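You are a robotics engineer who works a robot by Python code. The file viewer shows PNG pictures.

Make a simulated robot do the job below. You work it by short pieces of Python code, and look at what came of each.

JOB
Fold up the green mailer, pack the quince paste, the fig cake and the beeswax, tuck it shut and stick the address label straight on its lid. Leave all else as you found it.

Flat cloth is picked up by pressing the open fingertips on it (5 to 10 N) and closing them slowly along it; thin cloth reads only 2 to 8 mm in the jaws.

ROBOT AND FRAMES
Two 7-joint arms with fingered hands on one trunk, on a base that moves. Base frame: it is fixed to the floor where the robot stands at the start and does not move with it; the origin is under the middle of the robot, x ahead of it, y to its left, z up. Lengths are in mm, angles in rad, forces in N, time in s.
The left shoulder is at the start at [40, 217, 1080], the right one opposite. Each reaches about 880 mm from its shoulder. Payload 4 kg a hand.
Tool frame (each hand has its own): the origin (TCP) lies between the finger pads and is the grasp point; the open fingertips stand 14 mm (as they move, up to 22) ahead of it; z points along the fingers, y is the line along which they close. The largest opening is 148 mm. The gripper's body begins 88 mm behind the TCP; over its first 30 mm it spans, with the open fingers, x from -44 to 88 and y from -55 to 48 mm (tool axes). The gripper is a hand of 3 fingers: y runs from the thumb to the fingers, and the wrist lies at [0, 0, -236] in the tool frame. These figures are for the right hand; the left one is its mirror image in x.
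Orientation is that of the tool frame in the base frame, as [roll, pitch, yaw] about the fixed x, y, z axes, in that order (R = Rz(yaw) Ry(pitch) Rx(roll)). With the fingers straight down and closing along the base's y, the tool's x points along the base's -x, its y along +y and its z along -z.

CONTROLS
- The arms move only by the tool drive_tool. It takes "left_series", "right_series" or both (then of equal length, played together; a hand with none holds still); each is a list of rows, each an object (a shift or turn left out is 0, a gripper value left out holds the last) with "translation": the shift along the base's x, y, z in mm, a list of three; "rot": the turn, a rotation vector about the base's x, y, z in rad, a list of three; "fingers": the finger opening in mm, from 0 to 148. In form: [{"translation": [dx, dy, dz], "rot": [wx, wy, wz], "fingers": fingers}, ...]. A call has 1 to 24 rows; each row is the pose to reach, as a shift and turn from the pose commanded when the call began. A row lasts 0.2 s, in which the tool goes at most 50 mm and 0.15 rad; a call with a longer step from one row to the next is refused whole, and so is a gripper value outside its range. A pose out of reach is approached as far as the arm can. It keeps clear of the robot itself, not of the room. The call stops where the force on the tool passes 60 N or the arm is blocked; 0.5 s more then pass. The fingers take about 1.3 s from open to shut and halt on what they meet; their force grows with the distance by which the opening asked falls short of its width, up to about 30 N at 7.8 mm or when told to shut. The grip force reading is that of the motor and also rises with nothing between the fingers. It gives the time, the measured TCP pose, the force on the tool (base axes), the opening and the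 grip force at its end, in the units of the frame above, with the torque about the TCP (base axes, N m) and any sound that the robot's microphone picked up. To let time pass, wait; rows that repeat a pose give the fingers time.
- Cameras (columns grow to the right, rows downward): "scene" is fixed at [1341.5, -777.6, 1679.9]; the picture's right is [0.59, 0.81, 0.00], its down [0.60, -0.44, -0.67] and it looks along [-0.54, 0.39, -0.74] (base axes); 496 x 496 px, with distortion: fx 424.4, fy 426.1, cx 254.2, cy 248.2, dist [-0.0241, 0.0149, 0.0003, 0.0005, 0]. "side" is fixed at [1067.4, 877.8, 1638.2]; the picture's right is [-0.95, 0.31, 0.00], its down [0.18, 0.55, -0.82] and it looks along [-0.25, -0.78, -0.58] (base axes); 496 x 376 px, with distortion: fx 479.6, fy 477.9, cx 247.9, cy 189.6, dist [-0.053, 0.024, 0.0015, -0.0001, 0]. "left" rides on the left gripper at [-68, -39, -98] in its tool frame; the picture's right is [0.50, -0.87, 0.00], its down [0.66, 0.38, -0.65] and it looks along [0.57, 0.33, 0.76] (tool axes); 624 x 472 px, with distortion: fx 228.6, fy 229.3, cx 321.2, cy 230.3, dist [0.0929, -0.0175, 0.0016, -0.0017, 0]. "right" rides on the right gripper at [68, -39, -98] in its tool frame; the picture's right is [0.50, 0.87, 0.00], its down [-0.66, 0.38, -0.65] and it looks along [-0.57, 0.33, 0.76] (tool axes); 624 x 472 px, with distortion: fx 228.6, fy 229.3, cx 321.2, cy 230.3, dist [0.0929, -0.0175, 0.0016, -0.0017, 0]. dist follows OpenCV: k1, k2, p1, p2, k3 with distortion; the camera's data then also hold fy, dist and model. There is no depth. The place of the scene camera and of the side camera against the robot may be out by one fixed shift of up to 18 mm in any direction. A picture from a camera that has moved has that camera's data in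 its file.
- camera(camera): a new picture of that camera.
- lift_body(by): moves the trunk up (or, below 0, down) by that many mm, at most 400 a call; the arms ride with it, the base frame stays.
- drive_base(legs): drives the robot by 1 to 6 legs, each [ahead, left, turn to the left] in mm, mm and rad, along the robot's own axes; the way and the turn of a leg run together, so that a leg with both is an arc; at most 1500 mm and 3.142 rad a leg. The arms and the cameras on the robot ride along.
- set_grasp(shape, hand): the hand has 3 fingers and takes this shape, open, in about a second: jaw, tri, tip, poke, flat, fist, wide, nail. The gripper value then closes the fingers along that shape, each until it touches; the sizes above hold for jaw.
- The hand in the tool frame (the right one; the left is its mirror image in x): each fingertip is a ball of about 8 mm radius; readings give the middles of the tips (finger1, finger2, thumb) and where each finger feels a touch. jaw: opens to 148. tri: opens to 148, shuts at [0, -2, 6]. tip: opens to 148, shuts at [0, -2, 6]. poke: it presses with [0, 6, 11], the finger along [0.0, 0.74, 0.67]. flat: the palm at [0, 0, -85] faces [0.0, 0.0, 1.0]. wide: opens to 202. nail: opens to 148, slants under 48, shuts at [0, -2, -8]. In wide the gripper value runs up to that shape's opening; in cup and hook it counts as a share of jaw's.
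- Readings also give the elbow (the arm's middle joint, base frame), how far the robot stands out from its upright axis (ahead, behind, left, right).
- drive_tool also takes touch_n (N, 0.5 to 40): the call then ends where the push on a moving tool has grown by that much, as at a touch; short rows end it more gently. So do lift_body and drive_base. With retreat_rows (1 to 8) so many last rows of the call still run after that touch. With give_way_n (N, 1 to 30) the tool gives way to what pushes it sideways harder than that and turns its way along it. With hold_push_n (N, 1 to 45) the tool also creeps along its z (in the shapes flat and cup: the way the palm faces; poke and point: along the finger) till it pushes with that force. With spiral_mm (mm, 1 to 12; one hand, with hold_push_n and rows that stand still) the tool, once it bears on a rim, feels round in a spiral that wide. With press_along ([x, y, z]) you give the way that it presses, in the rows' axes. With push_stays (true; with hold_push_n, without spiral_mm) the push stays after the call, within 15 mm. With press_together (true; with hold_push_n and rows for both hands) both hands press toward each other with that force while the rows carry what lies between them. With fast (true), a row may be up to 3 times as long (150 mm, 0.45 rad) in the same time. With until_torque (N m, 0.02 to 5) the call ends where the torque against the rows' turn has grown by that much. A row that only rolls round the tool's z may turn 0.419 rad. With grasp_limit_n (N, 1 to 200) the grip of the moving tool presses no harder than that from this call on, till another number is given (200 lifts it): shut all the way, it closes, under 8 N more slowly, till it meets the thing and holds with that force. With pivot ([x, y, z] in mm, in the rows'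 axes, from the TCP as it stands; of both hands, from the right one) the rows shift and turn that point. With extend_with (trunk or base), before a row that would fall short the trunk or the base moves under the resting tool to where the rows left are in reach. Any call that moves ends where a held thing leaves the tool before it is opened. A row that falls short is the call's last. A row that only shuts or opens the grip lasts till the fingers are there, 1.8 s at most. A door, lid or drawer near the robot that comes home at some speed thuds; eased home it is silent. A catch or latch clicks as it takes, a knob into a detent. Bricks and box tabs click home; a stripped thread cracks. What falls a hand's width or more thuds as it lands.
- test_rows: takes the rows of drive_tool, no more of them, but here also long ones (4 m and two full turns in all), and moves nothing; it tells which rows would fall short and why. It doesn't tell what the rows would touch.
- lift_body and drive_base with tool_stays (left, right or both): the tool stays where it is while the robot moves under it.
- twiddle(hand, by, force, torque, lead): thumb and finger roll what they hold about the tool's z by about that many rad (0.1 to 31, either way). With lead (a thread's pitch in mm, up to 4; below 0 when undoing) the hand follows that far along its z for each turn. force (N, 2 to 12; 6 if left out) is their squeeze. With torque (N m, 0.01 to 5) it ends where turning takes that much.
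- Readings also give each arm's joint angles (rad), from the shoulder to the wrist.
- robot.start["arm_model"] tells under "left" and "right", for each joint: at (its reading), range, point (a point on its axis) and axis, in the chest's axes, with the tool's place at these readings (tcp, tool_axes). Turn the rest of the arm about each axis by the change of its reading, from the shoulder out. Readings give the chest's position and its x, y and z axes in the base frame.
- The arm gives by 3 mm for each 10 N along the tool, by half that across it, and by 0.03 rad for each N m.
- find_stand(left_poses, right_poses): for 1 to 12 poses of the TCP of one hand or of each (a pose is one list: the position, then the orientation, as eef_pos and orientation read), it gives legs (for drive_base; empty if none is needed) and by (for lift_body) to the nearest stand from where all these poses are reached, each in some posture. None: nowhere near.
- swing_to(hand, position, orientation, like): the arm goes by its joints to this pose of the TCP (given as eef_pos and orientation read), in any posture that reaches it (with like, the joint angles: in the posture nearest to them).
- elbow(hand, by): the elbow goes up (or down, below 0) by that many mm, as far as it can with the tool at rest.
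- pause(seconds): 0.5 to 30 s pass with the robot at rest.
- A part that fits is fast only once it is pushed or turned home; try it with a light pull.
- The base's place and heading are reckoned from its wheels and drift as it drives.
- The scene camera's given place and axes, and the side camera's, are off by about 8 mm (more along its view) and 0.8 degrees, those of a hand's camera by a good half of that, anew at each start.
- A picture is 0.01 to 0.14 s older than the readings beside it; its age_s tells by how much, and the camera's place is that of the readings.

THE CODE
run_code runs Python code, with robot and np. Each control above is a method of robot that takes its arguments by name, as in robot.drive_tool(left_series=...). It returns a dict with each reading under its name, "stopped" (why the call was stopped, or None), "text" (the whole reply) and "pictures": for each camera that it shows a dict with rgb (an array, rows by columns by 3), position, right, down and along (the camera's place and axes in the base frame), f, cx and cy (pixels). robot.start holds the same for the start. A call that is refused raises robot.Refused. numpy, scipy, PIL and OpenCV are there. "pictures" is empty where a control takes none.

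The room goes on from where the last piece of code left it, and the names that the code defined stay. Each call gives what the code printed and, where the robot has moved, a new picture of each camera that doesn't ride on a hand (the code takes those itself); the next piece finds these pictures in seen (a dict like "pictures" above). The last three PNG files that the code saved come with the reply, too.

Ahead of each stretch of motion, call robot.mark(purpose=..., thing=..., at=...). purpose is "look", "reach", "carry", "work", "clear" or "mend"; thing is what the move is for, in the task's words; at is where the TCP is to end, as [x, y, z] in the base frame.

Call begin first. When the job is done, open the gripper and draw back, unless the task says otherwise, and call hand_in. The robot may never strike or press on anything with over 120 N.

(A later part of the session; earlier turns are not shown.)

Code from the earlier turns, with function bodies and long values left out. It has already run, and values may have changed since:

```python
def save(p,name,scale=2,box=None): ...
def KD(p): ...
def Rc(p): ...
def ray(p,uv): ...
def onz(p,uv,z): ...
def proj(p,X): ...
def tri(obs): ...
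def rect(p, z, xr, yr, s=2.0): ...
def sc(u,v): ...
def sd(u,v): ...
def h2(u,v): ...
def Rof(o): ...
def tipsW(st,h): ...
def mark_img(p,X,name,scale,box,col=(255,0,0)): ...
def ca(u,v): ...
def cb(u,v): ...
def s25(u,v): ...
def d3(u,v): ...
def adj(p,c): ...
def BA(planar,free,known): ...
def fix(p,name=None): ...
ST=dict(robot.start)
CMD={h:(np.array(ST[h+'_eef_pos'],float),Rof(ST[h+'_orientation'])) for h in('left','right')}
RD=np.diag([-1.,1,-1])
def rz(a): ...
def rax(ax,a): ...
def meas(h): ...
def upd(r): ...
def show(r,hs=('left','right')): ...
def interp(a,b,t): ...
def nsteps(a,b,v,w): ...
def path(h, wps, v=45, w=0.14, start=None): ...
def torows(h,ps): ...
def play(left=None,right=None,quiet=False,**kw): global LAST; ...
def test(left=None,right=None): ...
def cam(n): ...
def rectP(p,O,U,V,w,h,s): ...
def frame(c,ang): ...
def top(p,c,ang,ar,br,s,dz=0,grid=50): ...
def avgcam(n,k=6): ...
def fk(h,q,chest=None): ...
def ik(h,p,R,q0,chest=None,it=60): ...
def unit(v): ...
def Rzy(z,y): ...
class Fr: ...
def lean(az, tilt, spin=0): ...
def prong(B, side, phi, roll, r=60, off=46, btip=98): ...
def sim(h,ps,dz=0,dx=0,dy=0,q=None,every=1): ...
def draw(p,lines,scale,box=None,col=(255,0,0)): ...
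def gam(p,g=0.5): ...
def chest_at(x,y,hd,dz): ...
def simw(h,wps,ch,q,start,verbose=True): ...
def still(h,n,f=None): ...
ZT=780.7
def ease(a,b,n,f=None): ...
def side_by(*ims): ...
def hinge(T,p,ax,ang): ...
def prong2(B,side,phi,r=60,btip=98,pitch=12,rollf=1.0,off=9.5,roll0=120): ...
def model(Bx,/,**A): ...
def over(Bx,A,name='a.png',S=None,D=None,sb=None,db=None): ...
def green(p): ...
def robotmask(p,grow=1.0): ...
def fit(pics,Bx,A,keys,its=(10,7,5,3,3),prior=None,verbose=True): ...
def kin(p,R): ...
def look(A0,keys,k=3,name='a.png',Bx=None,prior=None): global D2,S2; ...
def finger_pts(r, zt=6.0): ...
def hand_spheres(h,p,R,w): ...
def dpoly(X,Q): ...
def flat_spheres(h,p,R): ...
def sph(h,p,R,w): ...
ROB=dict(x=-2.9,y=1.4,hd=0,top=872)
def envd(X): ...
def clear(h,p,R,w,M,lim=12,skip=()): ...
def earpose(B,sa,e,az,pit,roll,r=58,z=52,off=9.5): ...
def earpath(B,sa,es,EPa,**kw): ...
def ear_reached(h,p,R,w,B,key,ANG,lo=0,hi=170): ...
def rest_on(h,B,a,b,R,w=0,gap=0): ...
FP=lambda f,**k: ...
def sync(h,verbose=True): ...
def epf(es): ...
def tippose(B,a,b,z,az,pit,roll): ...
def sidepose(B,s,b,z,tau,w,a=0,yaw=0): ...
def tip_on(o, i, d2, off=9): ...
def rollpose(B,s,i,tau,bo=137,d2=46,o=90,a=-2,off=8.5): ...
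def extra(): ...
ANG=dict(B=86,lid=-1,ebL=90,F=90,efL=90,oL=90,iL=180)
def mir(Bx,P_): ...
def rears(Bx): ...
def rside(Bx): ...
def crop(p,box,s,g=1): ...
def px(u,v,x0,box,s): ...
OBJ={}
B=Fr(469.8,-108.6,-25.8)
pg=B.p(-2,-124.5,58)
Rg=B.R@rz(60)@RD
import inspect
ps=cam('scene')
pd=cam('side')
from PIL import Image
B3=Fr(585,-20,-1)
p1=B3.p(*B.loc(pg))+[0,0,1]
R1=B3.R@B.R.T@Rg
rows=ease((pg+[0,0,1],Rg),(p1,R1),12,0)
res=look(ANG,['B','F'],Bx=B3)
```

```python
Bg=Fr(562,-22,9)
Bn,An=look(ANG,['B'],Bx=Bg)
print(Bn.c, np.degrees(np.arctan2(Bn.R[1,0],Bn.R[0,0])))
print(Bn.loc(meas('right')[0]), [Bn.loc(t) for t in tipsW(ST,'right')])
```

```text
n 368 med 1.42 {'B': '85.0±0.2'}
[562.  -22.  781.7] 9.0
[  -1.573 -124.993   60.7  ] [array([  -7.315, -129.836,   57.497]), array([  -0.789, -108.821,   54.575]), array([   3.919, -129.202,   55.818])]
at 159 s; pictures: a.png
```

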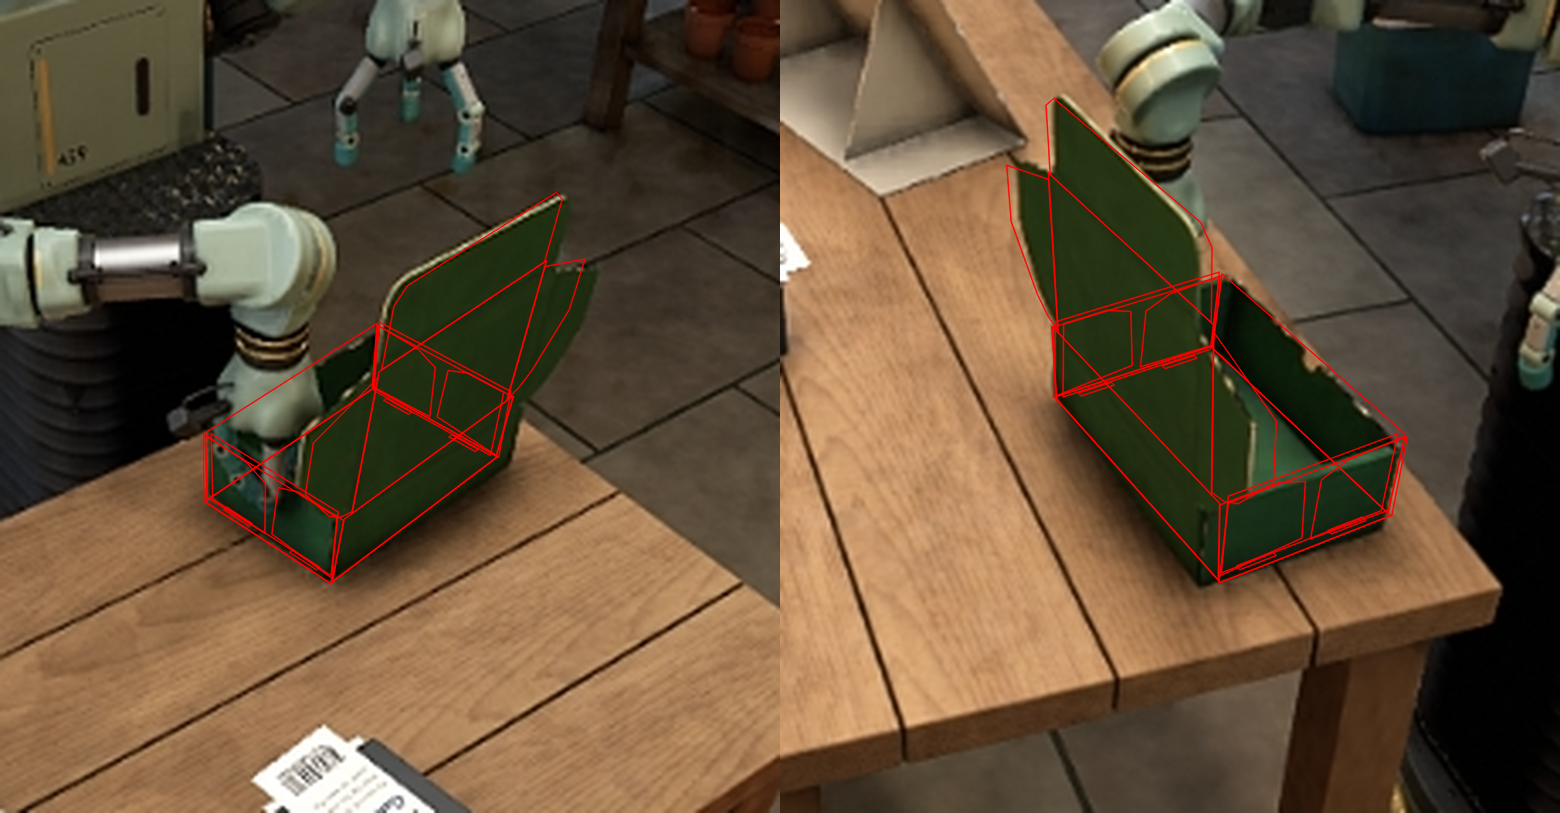

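```python
Bn,An=look(ANG,['x','y','ang','B'],Bx=Fr(570,-18,5))
print(Bn.c,Bn.ang)
print(Bn.loc(meas('right')[0]), [Bn.loc(t) for t in tipsW(ST,'right')])
```

```text
n 485 med 0.35 {'x': '565.5±0.3', 'y': '-17.9±0.5', 'ang': '4.2±0.2', 'B': '85.0±0.1'}
[565.472 -17.923 781.7  ] 4.167211622368078
[   5.205 -128.495   60.7  ] [array([  -0.109, -133.805,   57.497]), array([   4.623, -112.314,   54.575]), array([  11.032, -132.226,   55.818])]
at 159 s; pictures: a.png
```

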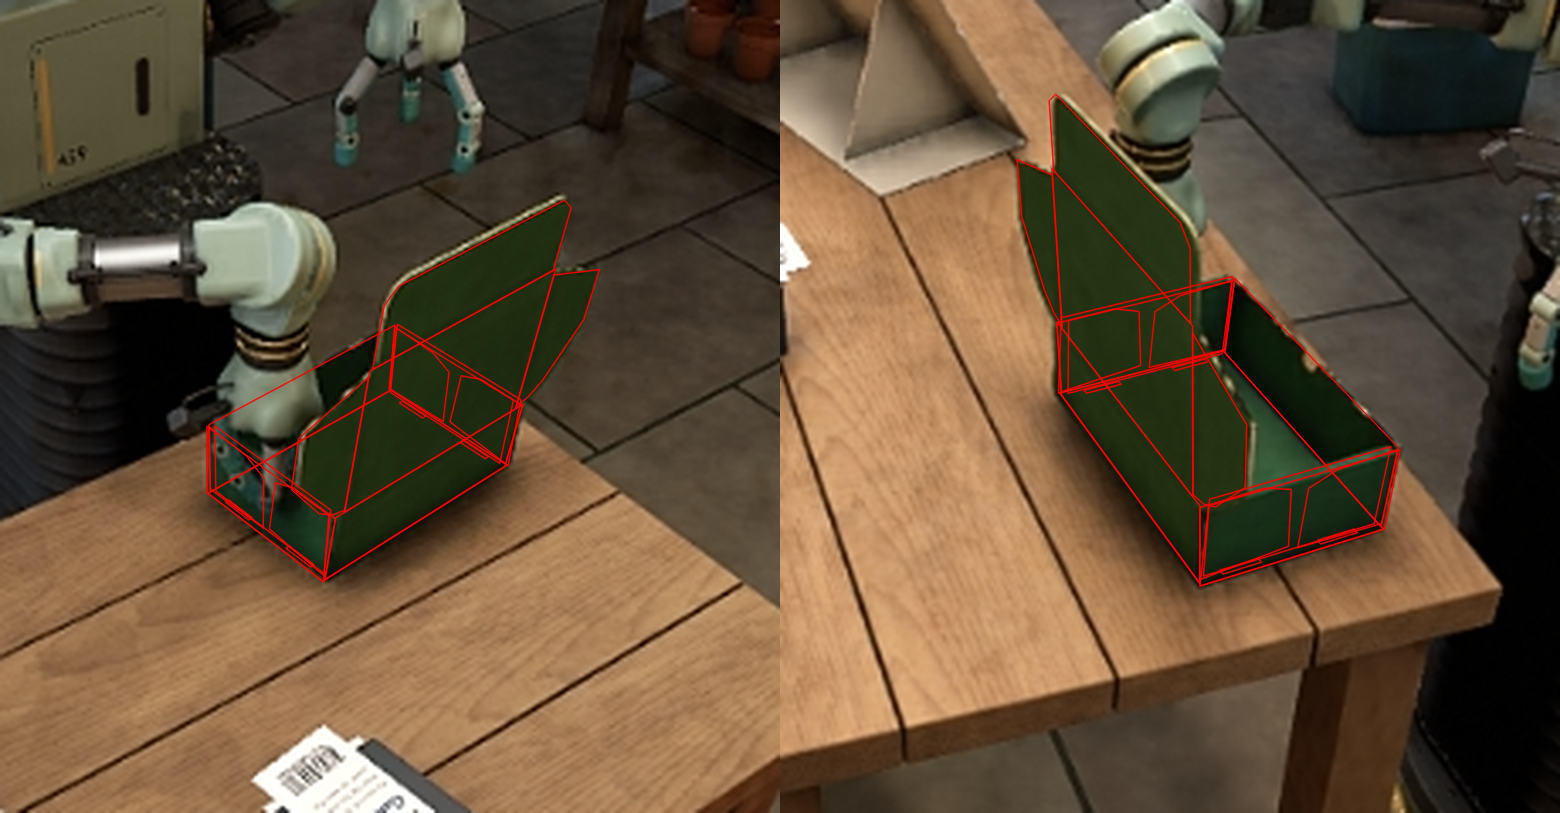

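```python
B=Bn; ANG=dict(An); 
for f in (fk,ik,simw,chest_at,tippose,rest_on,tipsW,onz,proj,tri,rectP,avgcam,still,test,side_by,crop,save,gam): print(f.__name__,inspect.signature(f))
print(ROB, {k:np.round(v,0).tolist() for k,v in OBJ.items()})
ps=avgcam('scene',3); pd=avgcam('side',3)
zc=950+(ST['chest position'][2]-1080)
im1=top(ps,np.array([0,0,zc]),0,(-350,450),(-350,350),1.0,0)
print(type(im1), getattr(im1,'shape',None), getattr(im1,'size',None))
im2=top(pd,np.array([0,0,zc]),0,(-350,450),(-350,350),1.0,0)
save(side_by([im1,im2]) if side_by.__code__.co_argcount==1 and not (side_by.__code__.co_flags&4) else side_by(im1,im2),'a.png')
```

```text
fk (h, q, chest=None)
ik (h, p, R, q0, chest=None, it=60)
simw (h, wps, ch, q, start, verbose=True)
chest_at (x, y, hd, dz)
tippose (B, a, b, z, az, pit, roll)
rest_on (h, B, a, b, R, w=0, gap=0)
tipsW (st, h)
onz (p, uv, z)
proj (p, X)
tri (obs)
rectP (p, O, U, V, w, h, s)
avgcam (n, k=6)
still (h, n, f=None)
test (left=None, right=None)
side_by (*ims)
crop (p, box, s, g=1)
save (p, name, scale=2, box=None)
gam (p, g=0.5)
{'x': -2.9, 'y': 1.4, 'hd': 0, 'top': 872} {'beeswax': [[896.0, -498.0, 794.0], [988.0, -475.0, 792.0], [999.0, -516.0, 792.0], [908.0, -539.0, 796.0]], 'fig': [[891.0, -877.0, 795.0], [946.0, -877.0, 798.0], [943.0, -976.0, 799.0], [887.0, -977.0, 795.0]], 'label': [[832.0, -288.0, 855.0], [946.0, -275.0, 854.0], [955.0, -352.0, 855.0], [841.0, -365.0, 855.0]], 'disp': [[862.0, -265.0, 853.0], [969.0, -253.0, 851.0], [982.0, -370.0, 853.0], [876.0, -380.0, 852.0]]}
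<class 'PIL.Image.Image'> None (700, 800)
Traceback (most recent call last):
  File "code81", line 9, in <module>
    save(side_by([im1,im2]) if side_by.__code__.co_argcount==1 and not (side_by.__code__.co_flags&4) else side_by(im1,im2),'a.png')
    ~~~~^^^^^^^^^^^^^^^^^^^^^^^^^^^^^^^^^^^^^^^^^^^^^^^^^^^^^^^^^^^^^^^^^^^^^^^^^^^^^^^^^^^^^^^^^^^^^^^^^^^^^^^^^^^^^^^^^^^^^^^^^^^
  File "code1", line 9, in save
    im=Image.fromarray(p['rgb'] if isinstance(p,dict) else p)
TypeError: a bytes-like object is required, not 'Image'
at 159 s; pictures: none, as the robot has not moved
```

```python
side_by(im1,im2).save('a.png')
```

```text
at 159 s; pictures: a.png
```

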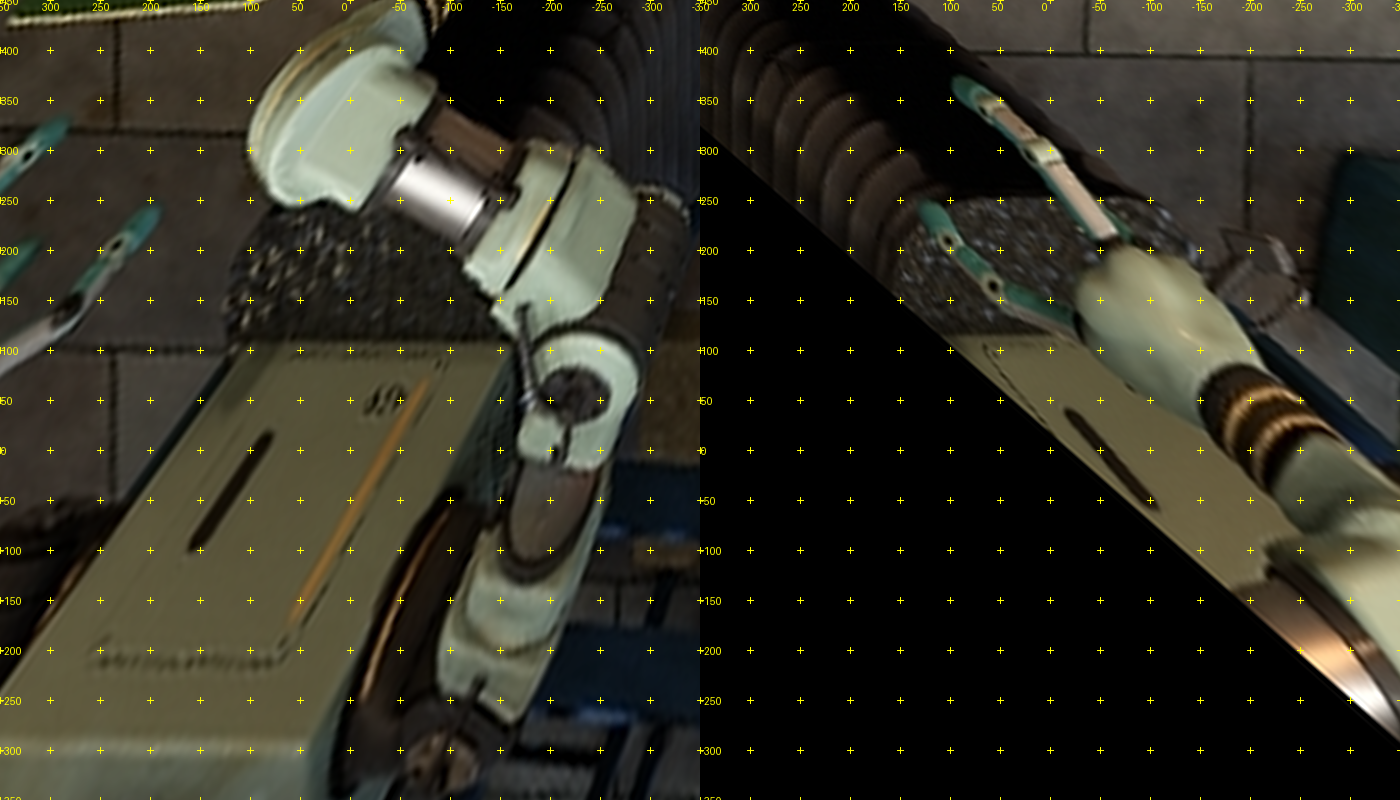

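```python
pr,Rr=CMD['right']
robot.mark(purpose='clear',thing='green mailer',at=[330,-380,990])
rowsR=[(pr+[0,0,-1.5],Rr,10),(pr+[0,0,-1.5],Rr,22),(pr+[0,0,-1.5],Rr,36)]
print(still('right',1,36)[0].__class__, len(still('right',1,36)[0]))
rr=path('right',[(pr+[0,0,15],Rr,36,15),(pr+[-4,0,55],Rr,36,25),(pr+[-45,-30,100],rz(50)@RD,50),(np.array([330,-380,990.]),rz(15)@RD,124)],start=(pr+[0,0,-1.5],Rr,36))
rowsR=rowsR+rr
pl,Rl=CMD['left']
rl=ease((pl,Rl),(np.array([390,82,945.]),rz(-6)@RD),8,124)
rowsL=[(pl,Rl,108)]*(len(rowsR)-len(rl))+rl
print(len(rowsR)); print(test(left=rowsL,right=rowsR)['text'])
M=model(B,**ANG)
for row in rowsR[2:9]: print(np.round(row[0]),row[2],clear('right',row[0],row[1],row[2],M))
```

```text
<class 'tuple'> 3
16
every row is in reach
left fingertips at the last pose, as now bent (base frame): [[447.0, 108.0, 939.0], [339.0, 118.0, 938.0], [384.0, 19.0, 938.0]]
right fingertips at the last pose, as now bent (base frame): [[323.0, -380.0, 987.0], [340.0, -367.0, 984.0], [332.0, -387.0, 985.0]]
every row is in reach
left fingertips at the last pose, as now bent (base frame): [[447.0, 108.0, 939.0], [339.0, 118.0, 938.0], [384.0, 19.0, 938.0]]
right fingertips at the last pose, as now bent (base frame): [[323.0, -380.0, 987.0], [340.0, -367.0, 984.0], [332.0, -387.0, 985.0]]
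[ 581. -144.  839.] 36 {'efR:f1': 6, 'ebR:f2': 12, 'ebR:th': 10, 'oR:f1': 3, 'oR:th': 7, 'iR:f1': 9, 'iR:f2': 9}
[ 581. -144.  847.] 36 {'efR:f1': 6, 'ebR:f2': 12, 'ebR:th': 10, 'oR:f1': 3, 'oR:th': 7, 'iR:f1': 9, 'iR:f2': 9}
[ 581. -144.  856.] 36 {'efR:f1': 6, 'ebR:f2': 12, 'ebR:th': 10, 'oR:f1': 3, 'oR:th': 7, 'iR:f1': 9, 'iR:f2': 9}
[ 579. -144.  876.] 36 {'oR:f1': 6, 'oR:th': 9, 'iR:f1': 11, 'iR:f2': 11}
[ 577. -144.  896.] 36 {}
[ 556. -159.  918.] 50 {}
[ 536. -174.  941.] 50 {}
at 159 s; pictures: scene, side
```

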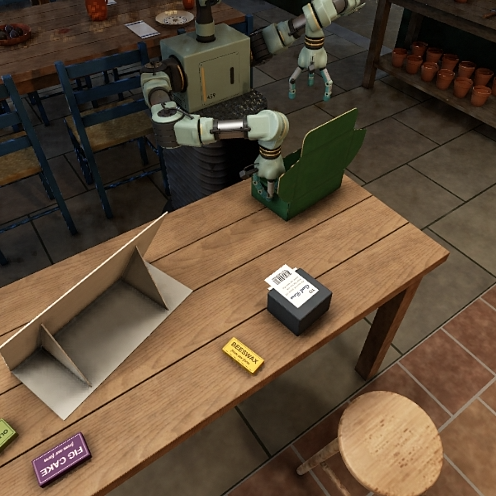

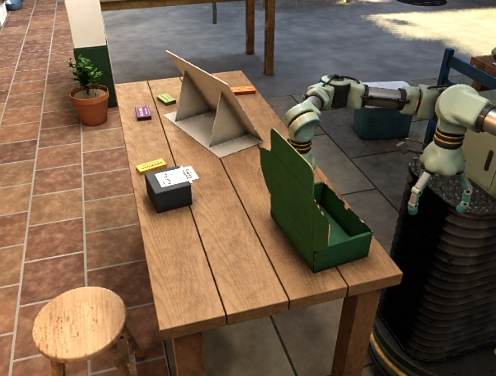

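```python
r=play(left=rowsL,right=rowsR); extra()
print(ST['right_elbow'],ST['left_elbow'],ST['stands out'],ST['chest position'])
Bn,An=look(ANG,['x','y','ang','B','F'],Bx=B); print(Bn.c,Bn.ang)
```

```text
t 164.2 stopped: None
  left pos [391.3, 81.6, 944.6] ori [3.128, 0.006, 3.033] F [0.5, 0.3, -0.2] T [-0.01, 0.01, 0.0] w 122.0 g 0.1
  right pos [330.3, -380.4, 991.1] ori [-3.14, 0.007, -2.878] F [0.1, 0.1, 0.2] T [-0.01, 0.01, -0.02] w 121.4 g 0.1
[]
[150.2, -556.1, 1100.5] [330.1, 353.5, 1195.3] [480.0, 276.0, 415.0, 625.0] [3.1, -1.2, 1013.0]
n 550 med 0.34 {'x': '566.2±0.3', 'y': '-16.3±0.4', 'ang': '4.7±0.2', 'B': '84.9±0.1', 'F': '91.9±0.6'}
[566.157 -16.293 781.7  ] 4.70448592724765
at 164 s; pictures: scene, side, a.png
```

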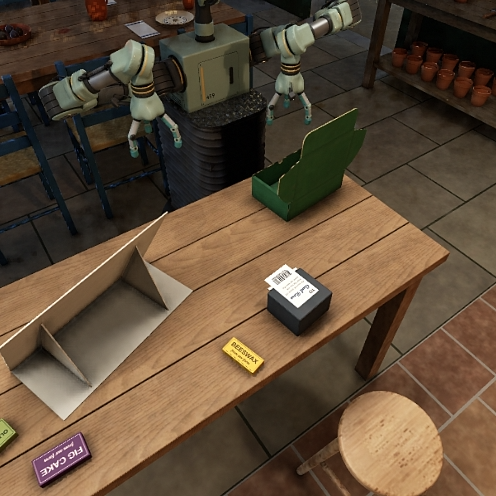

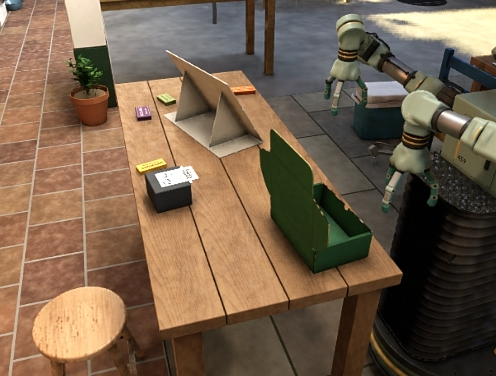

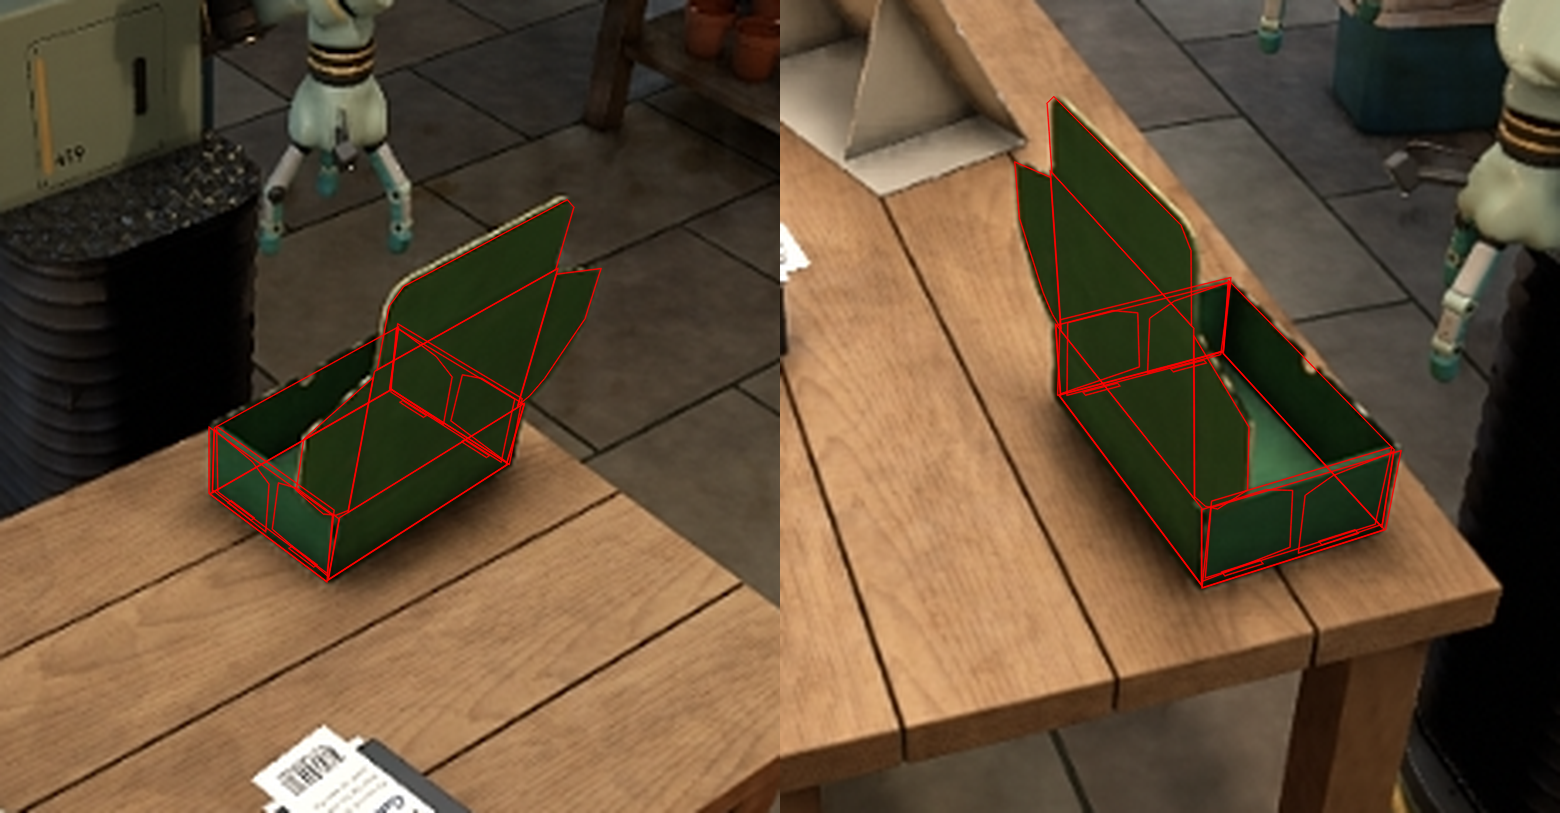

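```python
B=Bn; ANG=dict(An); ANG['F']=90
def leg_to(cur,tgt):
    x,y,h=cur; X,Y,H=tgt; th=H-h
    c,s=np.cos(h),np.sin(h); d=np.array([c*(X-x)+s*(Y-y),-s*(X-x)+c*(Y-y)])
    if abs(th)>1e-6:
        V=np.array([[np.sin(th),-(1-np.cos(th))],[1-np.cos(th),np.sin(th)]])/th
        d=np.linalg.solve(V,d)
    return [float(d[0]),float(d[1]),float(th)]
def after_base(r):
    upd(r)
    x,y,h=ST['robot x, y, heading']; ROB.update(x=x,y=y,hd=np.degrees(h),top=950+ST['chest position'][2]-1080)
    for hh in ('left','right'): CMD[hh]=meas(hh)
    print('t',ST['time_s'],'stopped',r['stopped'],'base',x,y,round(np.degrees(h),1),'chest',ST['chest position'])
    for hh in ('left','right'): print(' ',hh,ST[hh+'_eef_pos'],ST[hh+'_orientation'],'w',ST[hh+'_width'],'g',ST[hh+'_grip_force'],'F',ST[hh+'_wrist_force'],'elbow',ST[hh+'_elbow'])
    if 'heard' in r: print('heard',r['heard'])
def drive(*tg,**kw):
    cur=list(ST['robot x, y, heading']); legs=[]
    for t in tg:
        t=[t[0],t[1],np.radians(t[2])]; legs.append(leg_to(cur,t)); cur=t
    print('legs',np.round(legs,3).tolist())
    r=robot.drive_base(legs=legs,**kw); after_base(r); return r
print(type(CMD['left']),len(CMD['left']))
robot.mark(purpose='reach',thing='quince paste',at=[470,-1000,945])
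r=drive((80,-1080,0))
pl1=avgcam('left',3)
save(pl1,'l.png',2)
```

```text
<class 'tuple'> 2
legs [[84.522, -1081.275, 0.003]]
t 170.2 stopped None base 86.0 -1078.8 -0.3 chest [89.1, -1078.6, 1013.0]
  left [475.7, -998.7, 944.9] [3.13, 0.009, 3.026] w 122.0 g 0.1 F [0.6, 0.8, -1.0] elbow [415.4, -725.2, 1193.2]
  right [414.1, -1459.9, 990.7] [3.141, 0.003, -2.884] w 121.4 g 0.0 F [-0.4, -0.7, -0.4] elbow [233.8, -1631.5, 1099.0]
at 170 s; pictures: scene, side, l.png
```

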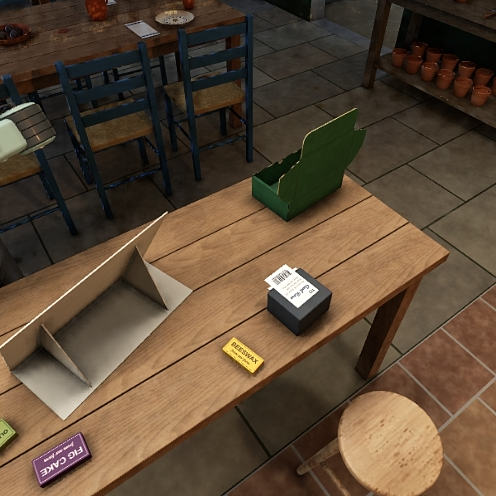

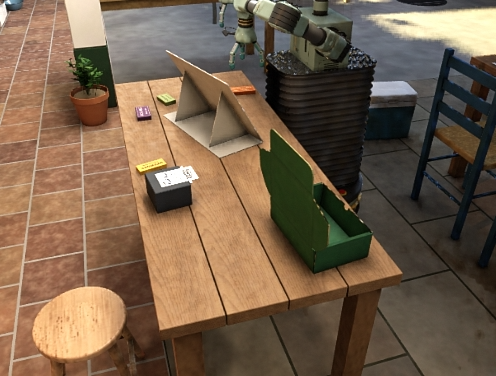

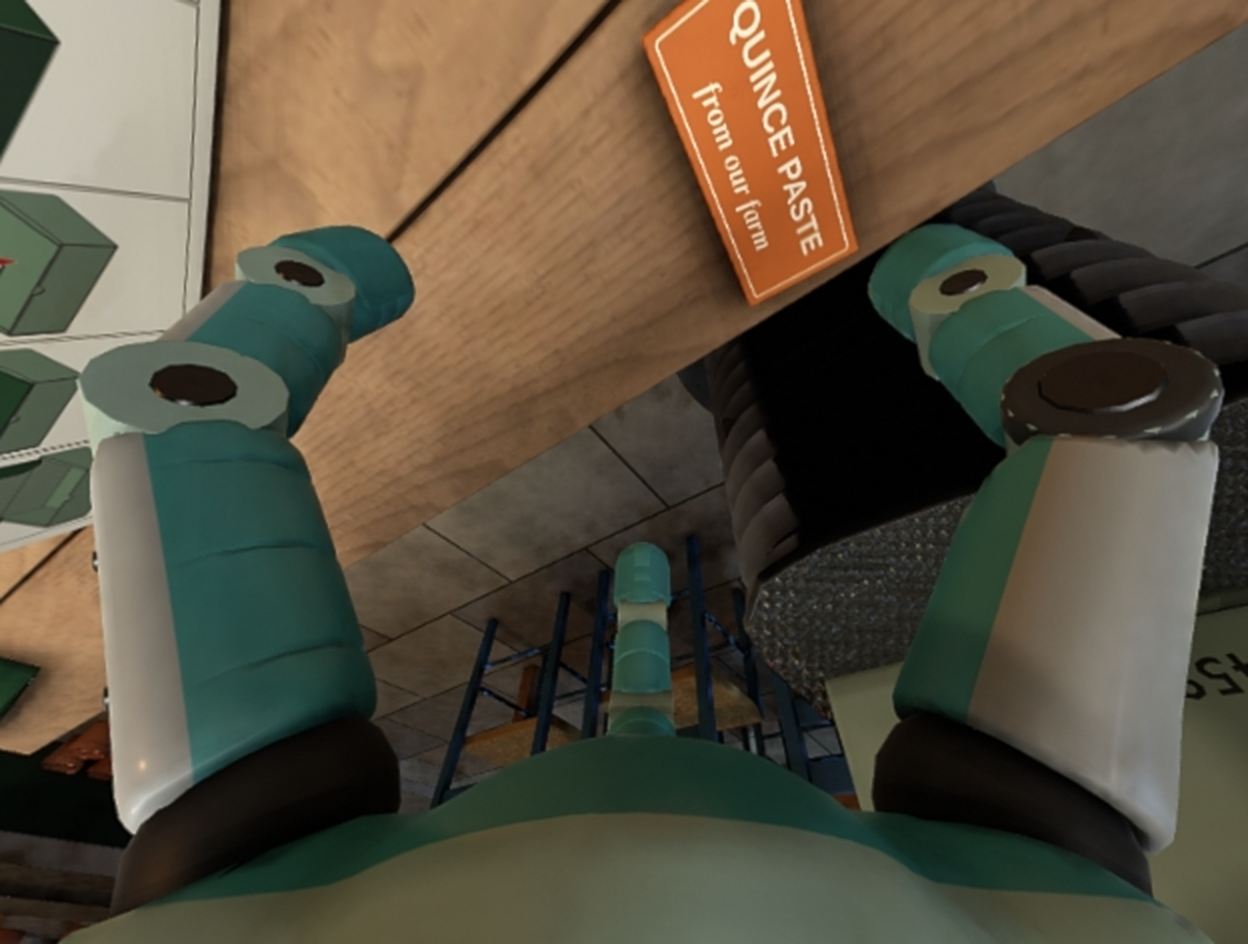

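```python
for h in (15,20,25):
    P=[onz(pl1,(np.array(uv)+0.5)/2-0.5,ZT+h) for uv in [(643,43),(750,303),(858,249),(799,0)]]
    P=np.array(P); print(h,np.round(P[:,:2],1).tolist(),'L',np.linalg.norm(P[0]-P[1]).round(1),'W',np.linalg.norm(P[2]-P[1]).round(1),'ang',np.degrees(np.arctan2(*(P[0]-P[1])[[1,0]])).round(1))
top(pl1,np.array([470,-1008,ZT+20]),0,(-120,120),(-150,150),3,0,grid=20).save('a.png')
for uv in [(340,568),(680,370),(990,180),(1240,35)]: print(np.round(onz(pl1,(np.array(uv)+0.5)/2-0.5,ZT),1))
pd=avgcam('side',3)
crop(pd,(215,10,285,110),10).save('b.png')
```

```text
Traceback (most recent call last):
  File "code86", line 3, in <module>
    P=np.array(P); print(h,np.round(P[:,:2],1).tolist(),'L',np.linalg.norm(P[0]-P[1]).round(1),'W',np.linalg.norm(P[2]-P[1]).round(1),'ang',np.degrees(np.arctan2(*(P[0]-P[1])[[1,0]])).round(1))
                                                                                                                                                                   ~~~~~~~~~~~^^^^^^^
IndexError: index 1 is out of bounds for axis 0 with size 1
at 170 s; pictures: none, as the robot has not moved
```

```python
def oz(p,uv,z,s=1): return np.ravel(onz(p,(np.array(uv,float)+0.5)/s-0.5,z))
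for h in (15,20,25):
    P=np.array([oz(pl1,uv,ZT+h,2) for uv in [(643,43),(750,303),(858,249),(799,0)]])
    print(h,np.round(P[:,:2],1).tolist(),'L',np.linalg.norm(P[0]-P[1]).round(1),'W',np.linalg.norm(P[2]-P[1]).round(1),'ang',np.degrees(np.arctan2(*(P[0]-P[1])[[1,0]])).round(1))
top(pl1,np.array([470,-1008,ZT+20]),0,(-120,120),(-150,150),3,0,grid=20).save('a.png')
for uv in [(340,568),(680,370),(990,180),(1240,35)]: print(np.round(oz(pl1,uv,ZT,2),1))
pd=avgcam('side',3)
crop(pd,(215,10,285,110),10).save('b.png')
```

```text
15 [[541.0, -1043.7], [426.5, -1030.8], [418.5, -1085.4], [515.2, -1096.0]] L 115.3 W 55.1 ang -6.4
20 [[541.0, -1043.8], [428.7, -1031.2], [421.0, -1084.6], [515.7, -1095.0]] L 112.9 W 54.0 ang -6.4
25 [[540.9, -1043.9], [431.0, -1031.5], [423.4, -1083.8], [516.2, -1094.0]] L 110.6 W 52.9 ang -6.4
[ 418.5 -606.1  780.7]
[ 407.5 -973.7  780.7]
[  403.9 -1145.4   780.7]
[  399.1 -1228.5   780.7]
at 170 s; pictures: a.png, b.png
```

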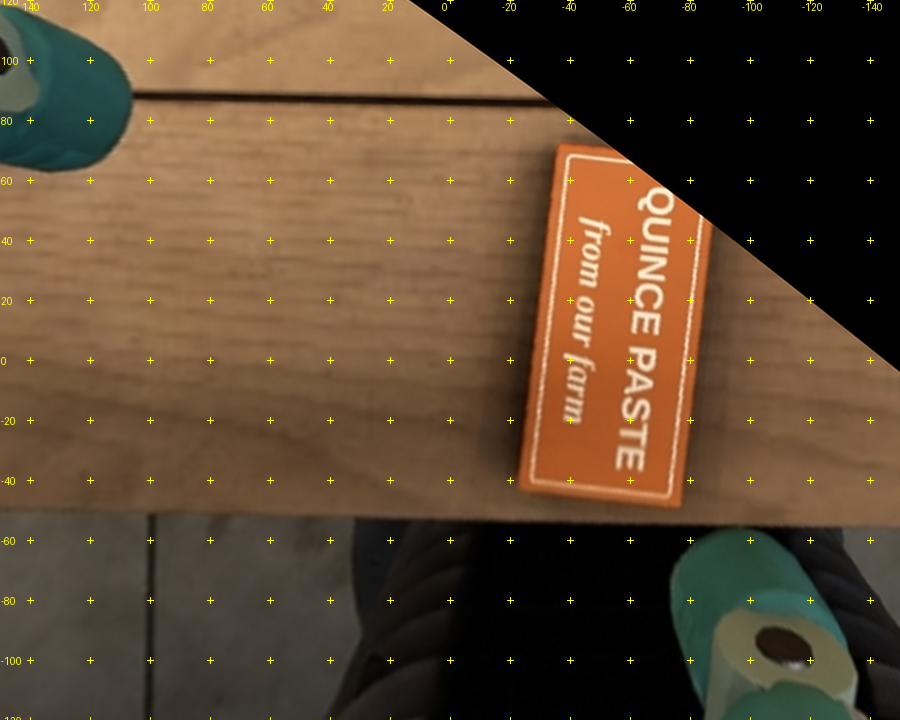

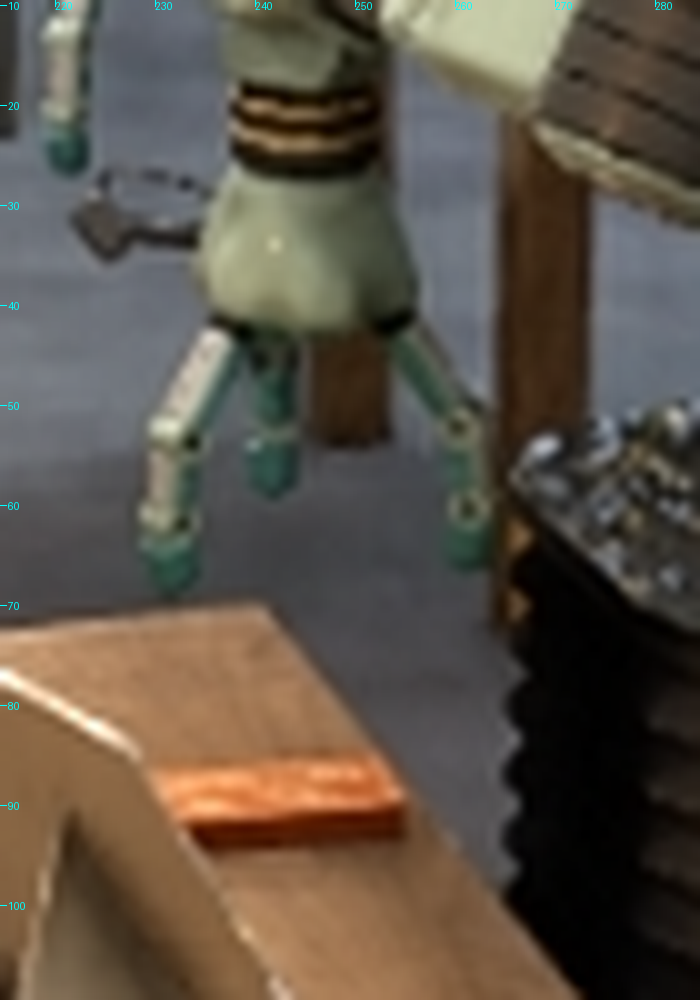

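```python
T=np.array(tipsW(ST,'left')); print(np.round(T,1)); print(np.round(proj(pd,T),1))
for uv in [(254.2,89.7),(251.2,85.2),(233,91.5)]: print('side ->',np.round(oz(pd,uv,ZT+20),1))
for uv in [(219,0),(212,190),(205,290),(20,550)]: print('easel edge ->',np.round(oz(pl1,uv,ZT,2),1))
ps=avgcam('scene',3)
print(np.round(proj(ps,np.array([ST['left_elbow']])),1))
Pq=np.array([[541,-1043.8,ZT+20],[428.7,-1031.2,ZT+20],[421,-1084.6,ZT+20],[534,-1097,ZT+20]])
print(np.round(proj(pd,Pq),1))
```

```text
[[  539.6  -970.6   939.9]
 [  421.3  -956.5   938.6]
 [  467.6 -1068.2   937.7]]
[[229.8  60. ]
 [258.   58.4]
 [239.4  51.2]]
side -> [ 437.6 -954.3  800.7]
side -> [  434.2 -1005.1   800.7]
side -> [ 530.1 -964.5  800.7]
easel edge -> [ 645.3 -916.1  780.7]
easel edge -> [ 619.5 -842.9  780.7]
easel edge -> [ 600.6 -787.1  780.7]
easel edge -> [ 584.9 -431.3  780.7]
[[ 14.1 126.7]]
[[225.4  84.9]
 [250.5  82.9]
 [248.4  78.3]
 [223.7  80.3]]
at 170 s; pictures: none, as the robot has not moved
```

```python
qc=np.array([481,-1064.2,ZT]); Rq=rz(-6.4)@RD
pq=qc+11.2*Rq[:,1]+[0,0,17.5]
robot.mark(purpose='reach',thing='quince paste',at=[float(x) for x in pq])
rows=path('left',[(pq+[0,-4,95],Rq,124,35),(pq+[0,0,40],Rq,124,30),(pq+[0,0,10],Rq,124,15),(pq,Rq,124,10)])
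print(len(rows)); r=play(left=rows)
pl2=avgcam('left',2)
im=draw(pl2,[np.vstack([Pq,Pq[:1]])],2); im.save('l.png')
```

```text
8
t 172.8 stopped: None
  left pos [482.8, -1053.2, 797.2] ori [3.139, -0.002, 3.03] F [-0.5, 0.2, 0.0] T [0.01, 0.0, 0.01] w 122.0 g 0.2
at 173 s; pictures: scene, side, l.png
```

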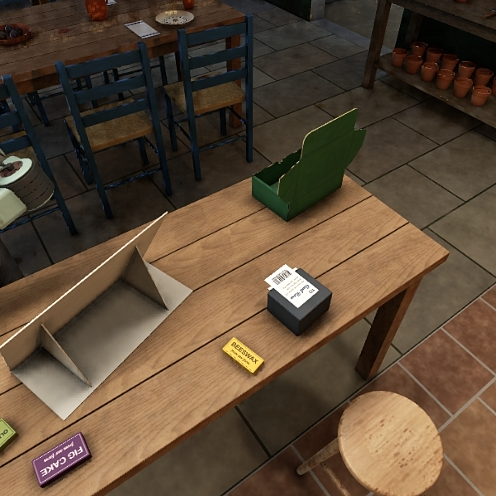

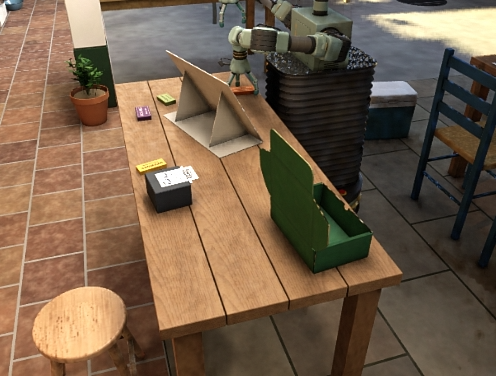

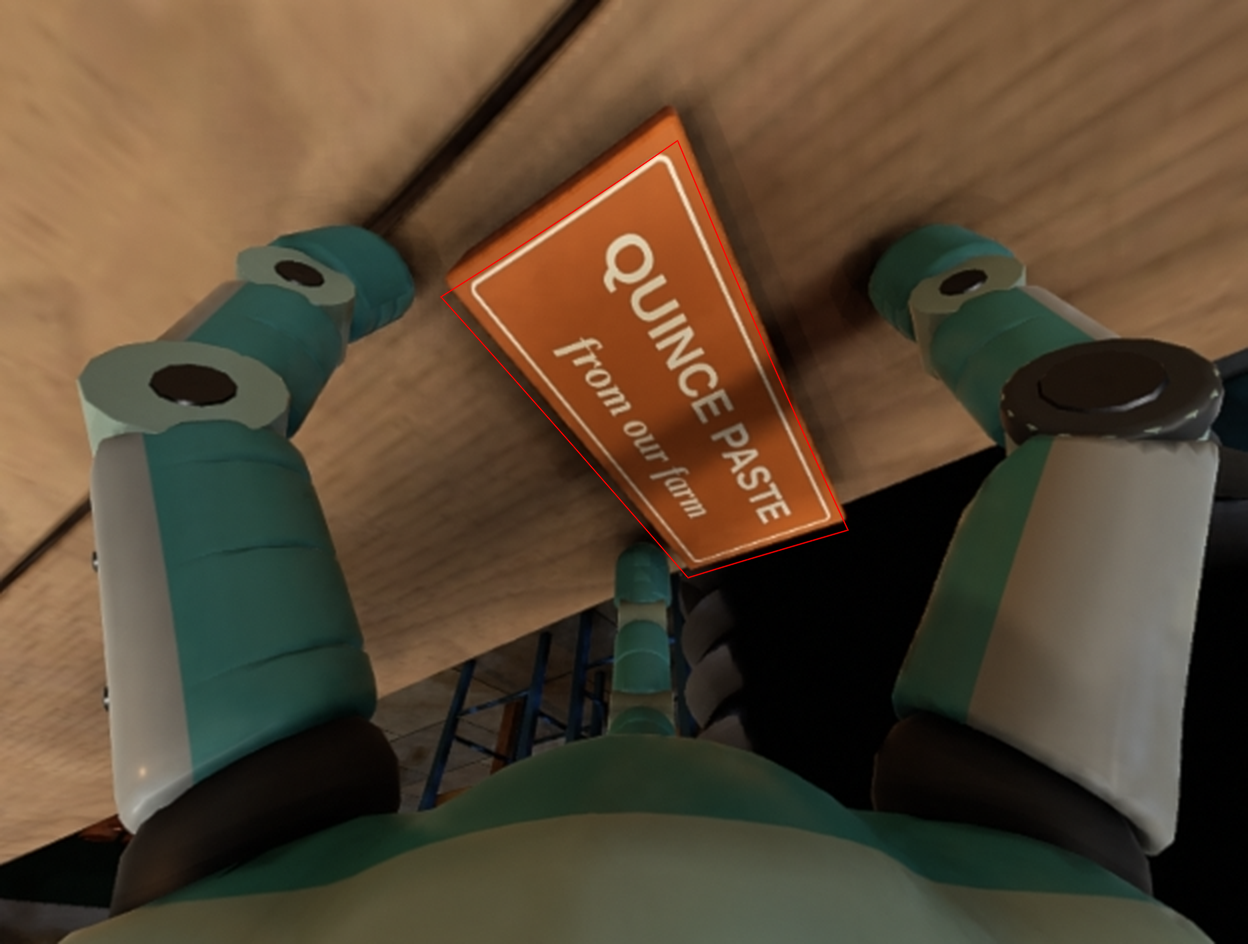

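```python
r=play(left=still('left',1,0),grasp_limit_n=14)
print(ST['left_fingertips'],ST['left_touch'])
for n,uv in dict(pillar=(117,106),pillar2=(85,109),pot=(93,124),cooler=(385,138),leg2=(248,54),leg3=(269,74)).items(): print(n,np.round(oz(pd,uv,0)))
pF=np.array([86+224,-1079-721,950.]); RF=rz(15)@RD
rowsR=ease(CMD['right'],(pF,RF),13,124)
pql=CMD['left'][0]
rowsL=path('left',[(pql+[0,0,6],Rq,0,6),(pql+[0,0,25],Rq,0,19)])+ease((pql+[0,0,25],Rq),(np.array([86+385,-1079+140,960.]),rz(-25)@RD),11,0)
print(len(rowsL),test(left=rowsL,right=rowsR)['text'])
```

```text
t 175.6 stopped: None
  left pos [484.7, -1052.0, 797.5] ori [3.139, -0.002, 3.03] F [0.6, 0.0, 0.1] T [0.0, 0.01, -0.02] w 72.7 g 13.7
  > left_touch: [[-33.7, 15.3, 6.3], [36.8, 15.6, 5.9], [0.4, -41.7, 5.9]]
[[-34.5, 20.6, 6.4], [37.0, 21.5, 6.2], [-0.4, -47.4, 6.4]] [[-33.7, 15.3, 6.3], [36.8, 15.6, 5.9], [0.4, -41.7, 5.9]]
pillar [  971. -2748.     0.]
pillar2 [ 1217. -2775.     0.]
pot [ 1171. -2490.     0.]
cooler [ -770. -1627.     0.]
leg2 [ -392. -3566.     0.]
leg3 [ -406. -3000.     0.]
right hand would fall short: row 5, 6, 7, 8, 9, 10, 11, 12, 13 (row 5: joint 1, 6 at its end (1 is at the shoulder); short by 13.0 mm and 0.0 rad; another posture of the arm reaches the last pose; with extend_with the robot looks for a place from which the rows are in reach)
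left fingertips at the last pose, as now bent (base frame): [[512.0, -934.0, 953.0], [448.0, -903.0, 953.0], [452.0, -981.0, 953.0]]
right fingertips at the last pose, as now bent (base frame): [[242.0, -1781.0, 944.0], [359.0, -1750.0, 944.0], [328.0, -1867.0, 944.0]]
13 right hand would fall short: row 5, 6, 7, 8, 9, 10, 11, 12, 13 (row 5: joint 1, 6 at its end (1 is at the shoulder); short by 13.0 mm and 0.0 rad; another posture of the arm reaches the last pose; with extend_with the robot looks for a place from which the rows are in reach)
left fingertips at the last pose, as now bent (base frame): [[512.0, -934.0, 953.0], [448.0, -903.0, 953.0], [452.0, -981.0, 953.0]]
right fingertips at the last pose, as now bent (base frame): [[242.0, -1781.0, 944.0], [359.0, -1750.0, 944.0], [328.0, -1867.0, 944.0]]
at 176 s; pictures: scene, side
```

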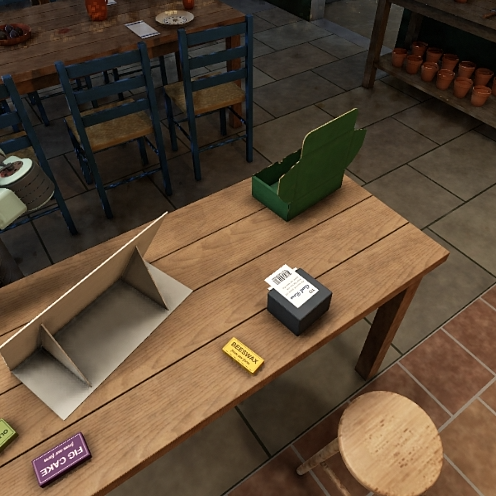

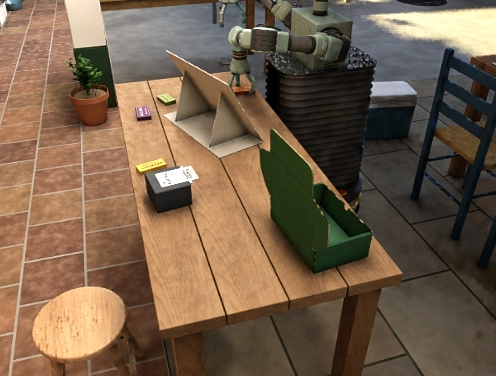

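```python
print(ST['right_joint angles'],ST['left_joint angles'])
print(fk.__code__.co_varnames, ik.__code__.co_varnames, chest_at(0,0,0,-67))
o=fk('right',np.array(ST['right_joint angles']),chest_at(86,-1078.8,-0.3,-67)); print(type(o),len(o)); print(o)
o2=ik('right',pF,RF,np.array(ST['right_joint angles']),chest_at(86,-1078.8,-0.3,-67)); print(o2)
```

```text
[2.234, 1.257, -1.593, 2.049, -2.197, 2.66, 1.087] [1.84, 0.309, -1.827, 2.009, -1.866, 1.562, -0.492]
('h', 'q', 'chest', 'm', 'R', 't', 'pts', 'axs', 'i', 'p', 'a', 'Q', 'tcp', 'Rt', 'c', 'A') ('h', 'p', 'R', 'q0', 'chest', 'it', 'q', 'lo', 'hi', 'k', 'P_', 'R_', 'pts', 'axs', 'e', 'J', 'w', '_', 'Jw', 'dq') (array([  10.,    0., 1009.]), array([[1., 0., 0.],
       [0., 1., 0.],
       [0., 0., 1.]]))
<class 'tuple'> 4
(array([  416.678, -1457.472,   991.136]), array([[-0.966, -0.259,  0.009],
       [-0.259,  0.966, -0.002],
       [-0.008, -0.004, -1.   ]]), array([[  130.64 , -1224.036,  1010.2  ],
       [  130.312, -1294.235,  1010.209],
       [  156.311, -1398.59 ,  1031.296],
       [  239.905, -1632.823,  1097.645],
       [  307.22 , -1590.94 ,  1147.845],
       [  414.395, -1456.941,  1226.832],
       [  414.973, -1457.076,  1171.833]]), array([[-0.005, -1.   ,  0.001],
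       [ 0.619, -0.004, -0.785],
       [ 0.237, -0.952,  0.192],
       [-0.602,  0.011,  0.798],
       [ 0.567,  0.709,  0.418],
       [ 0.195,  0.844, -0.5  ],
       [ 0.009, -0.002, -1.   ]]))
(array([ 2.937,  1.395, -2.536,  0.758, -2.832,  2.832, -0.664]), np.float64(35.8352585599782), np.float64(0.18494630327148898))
at 176 s; pictures: none, as the robot has not moved
```

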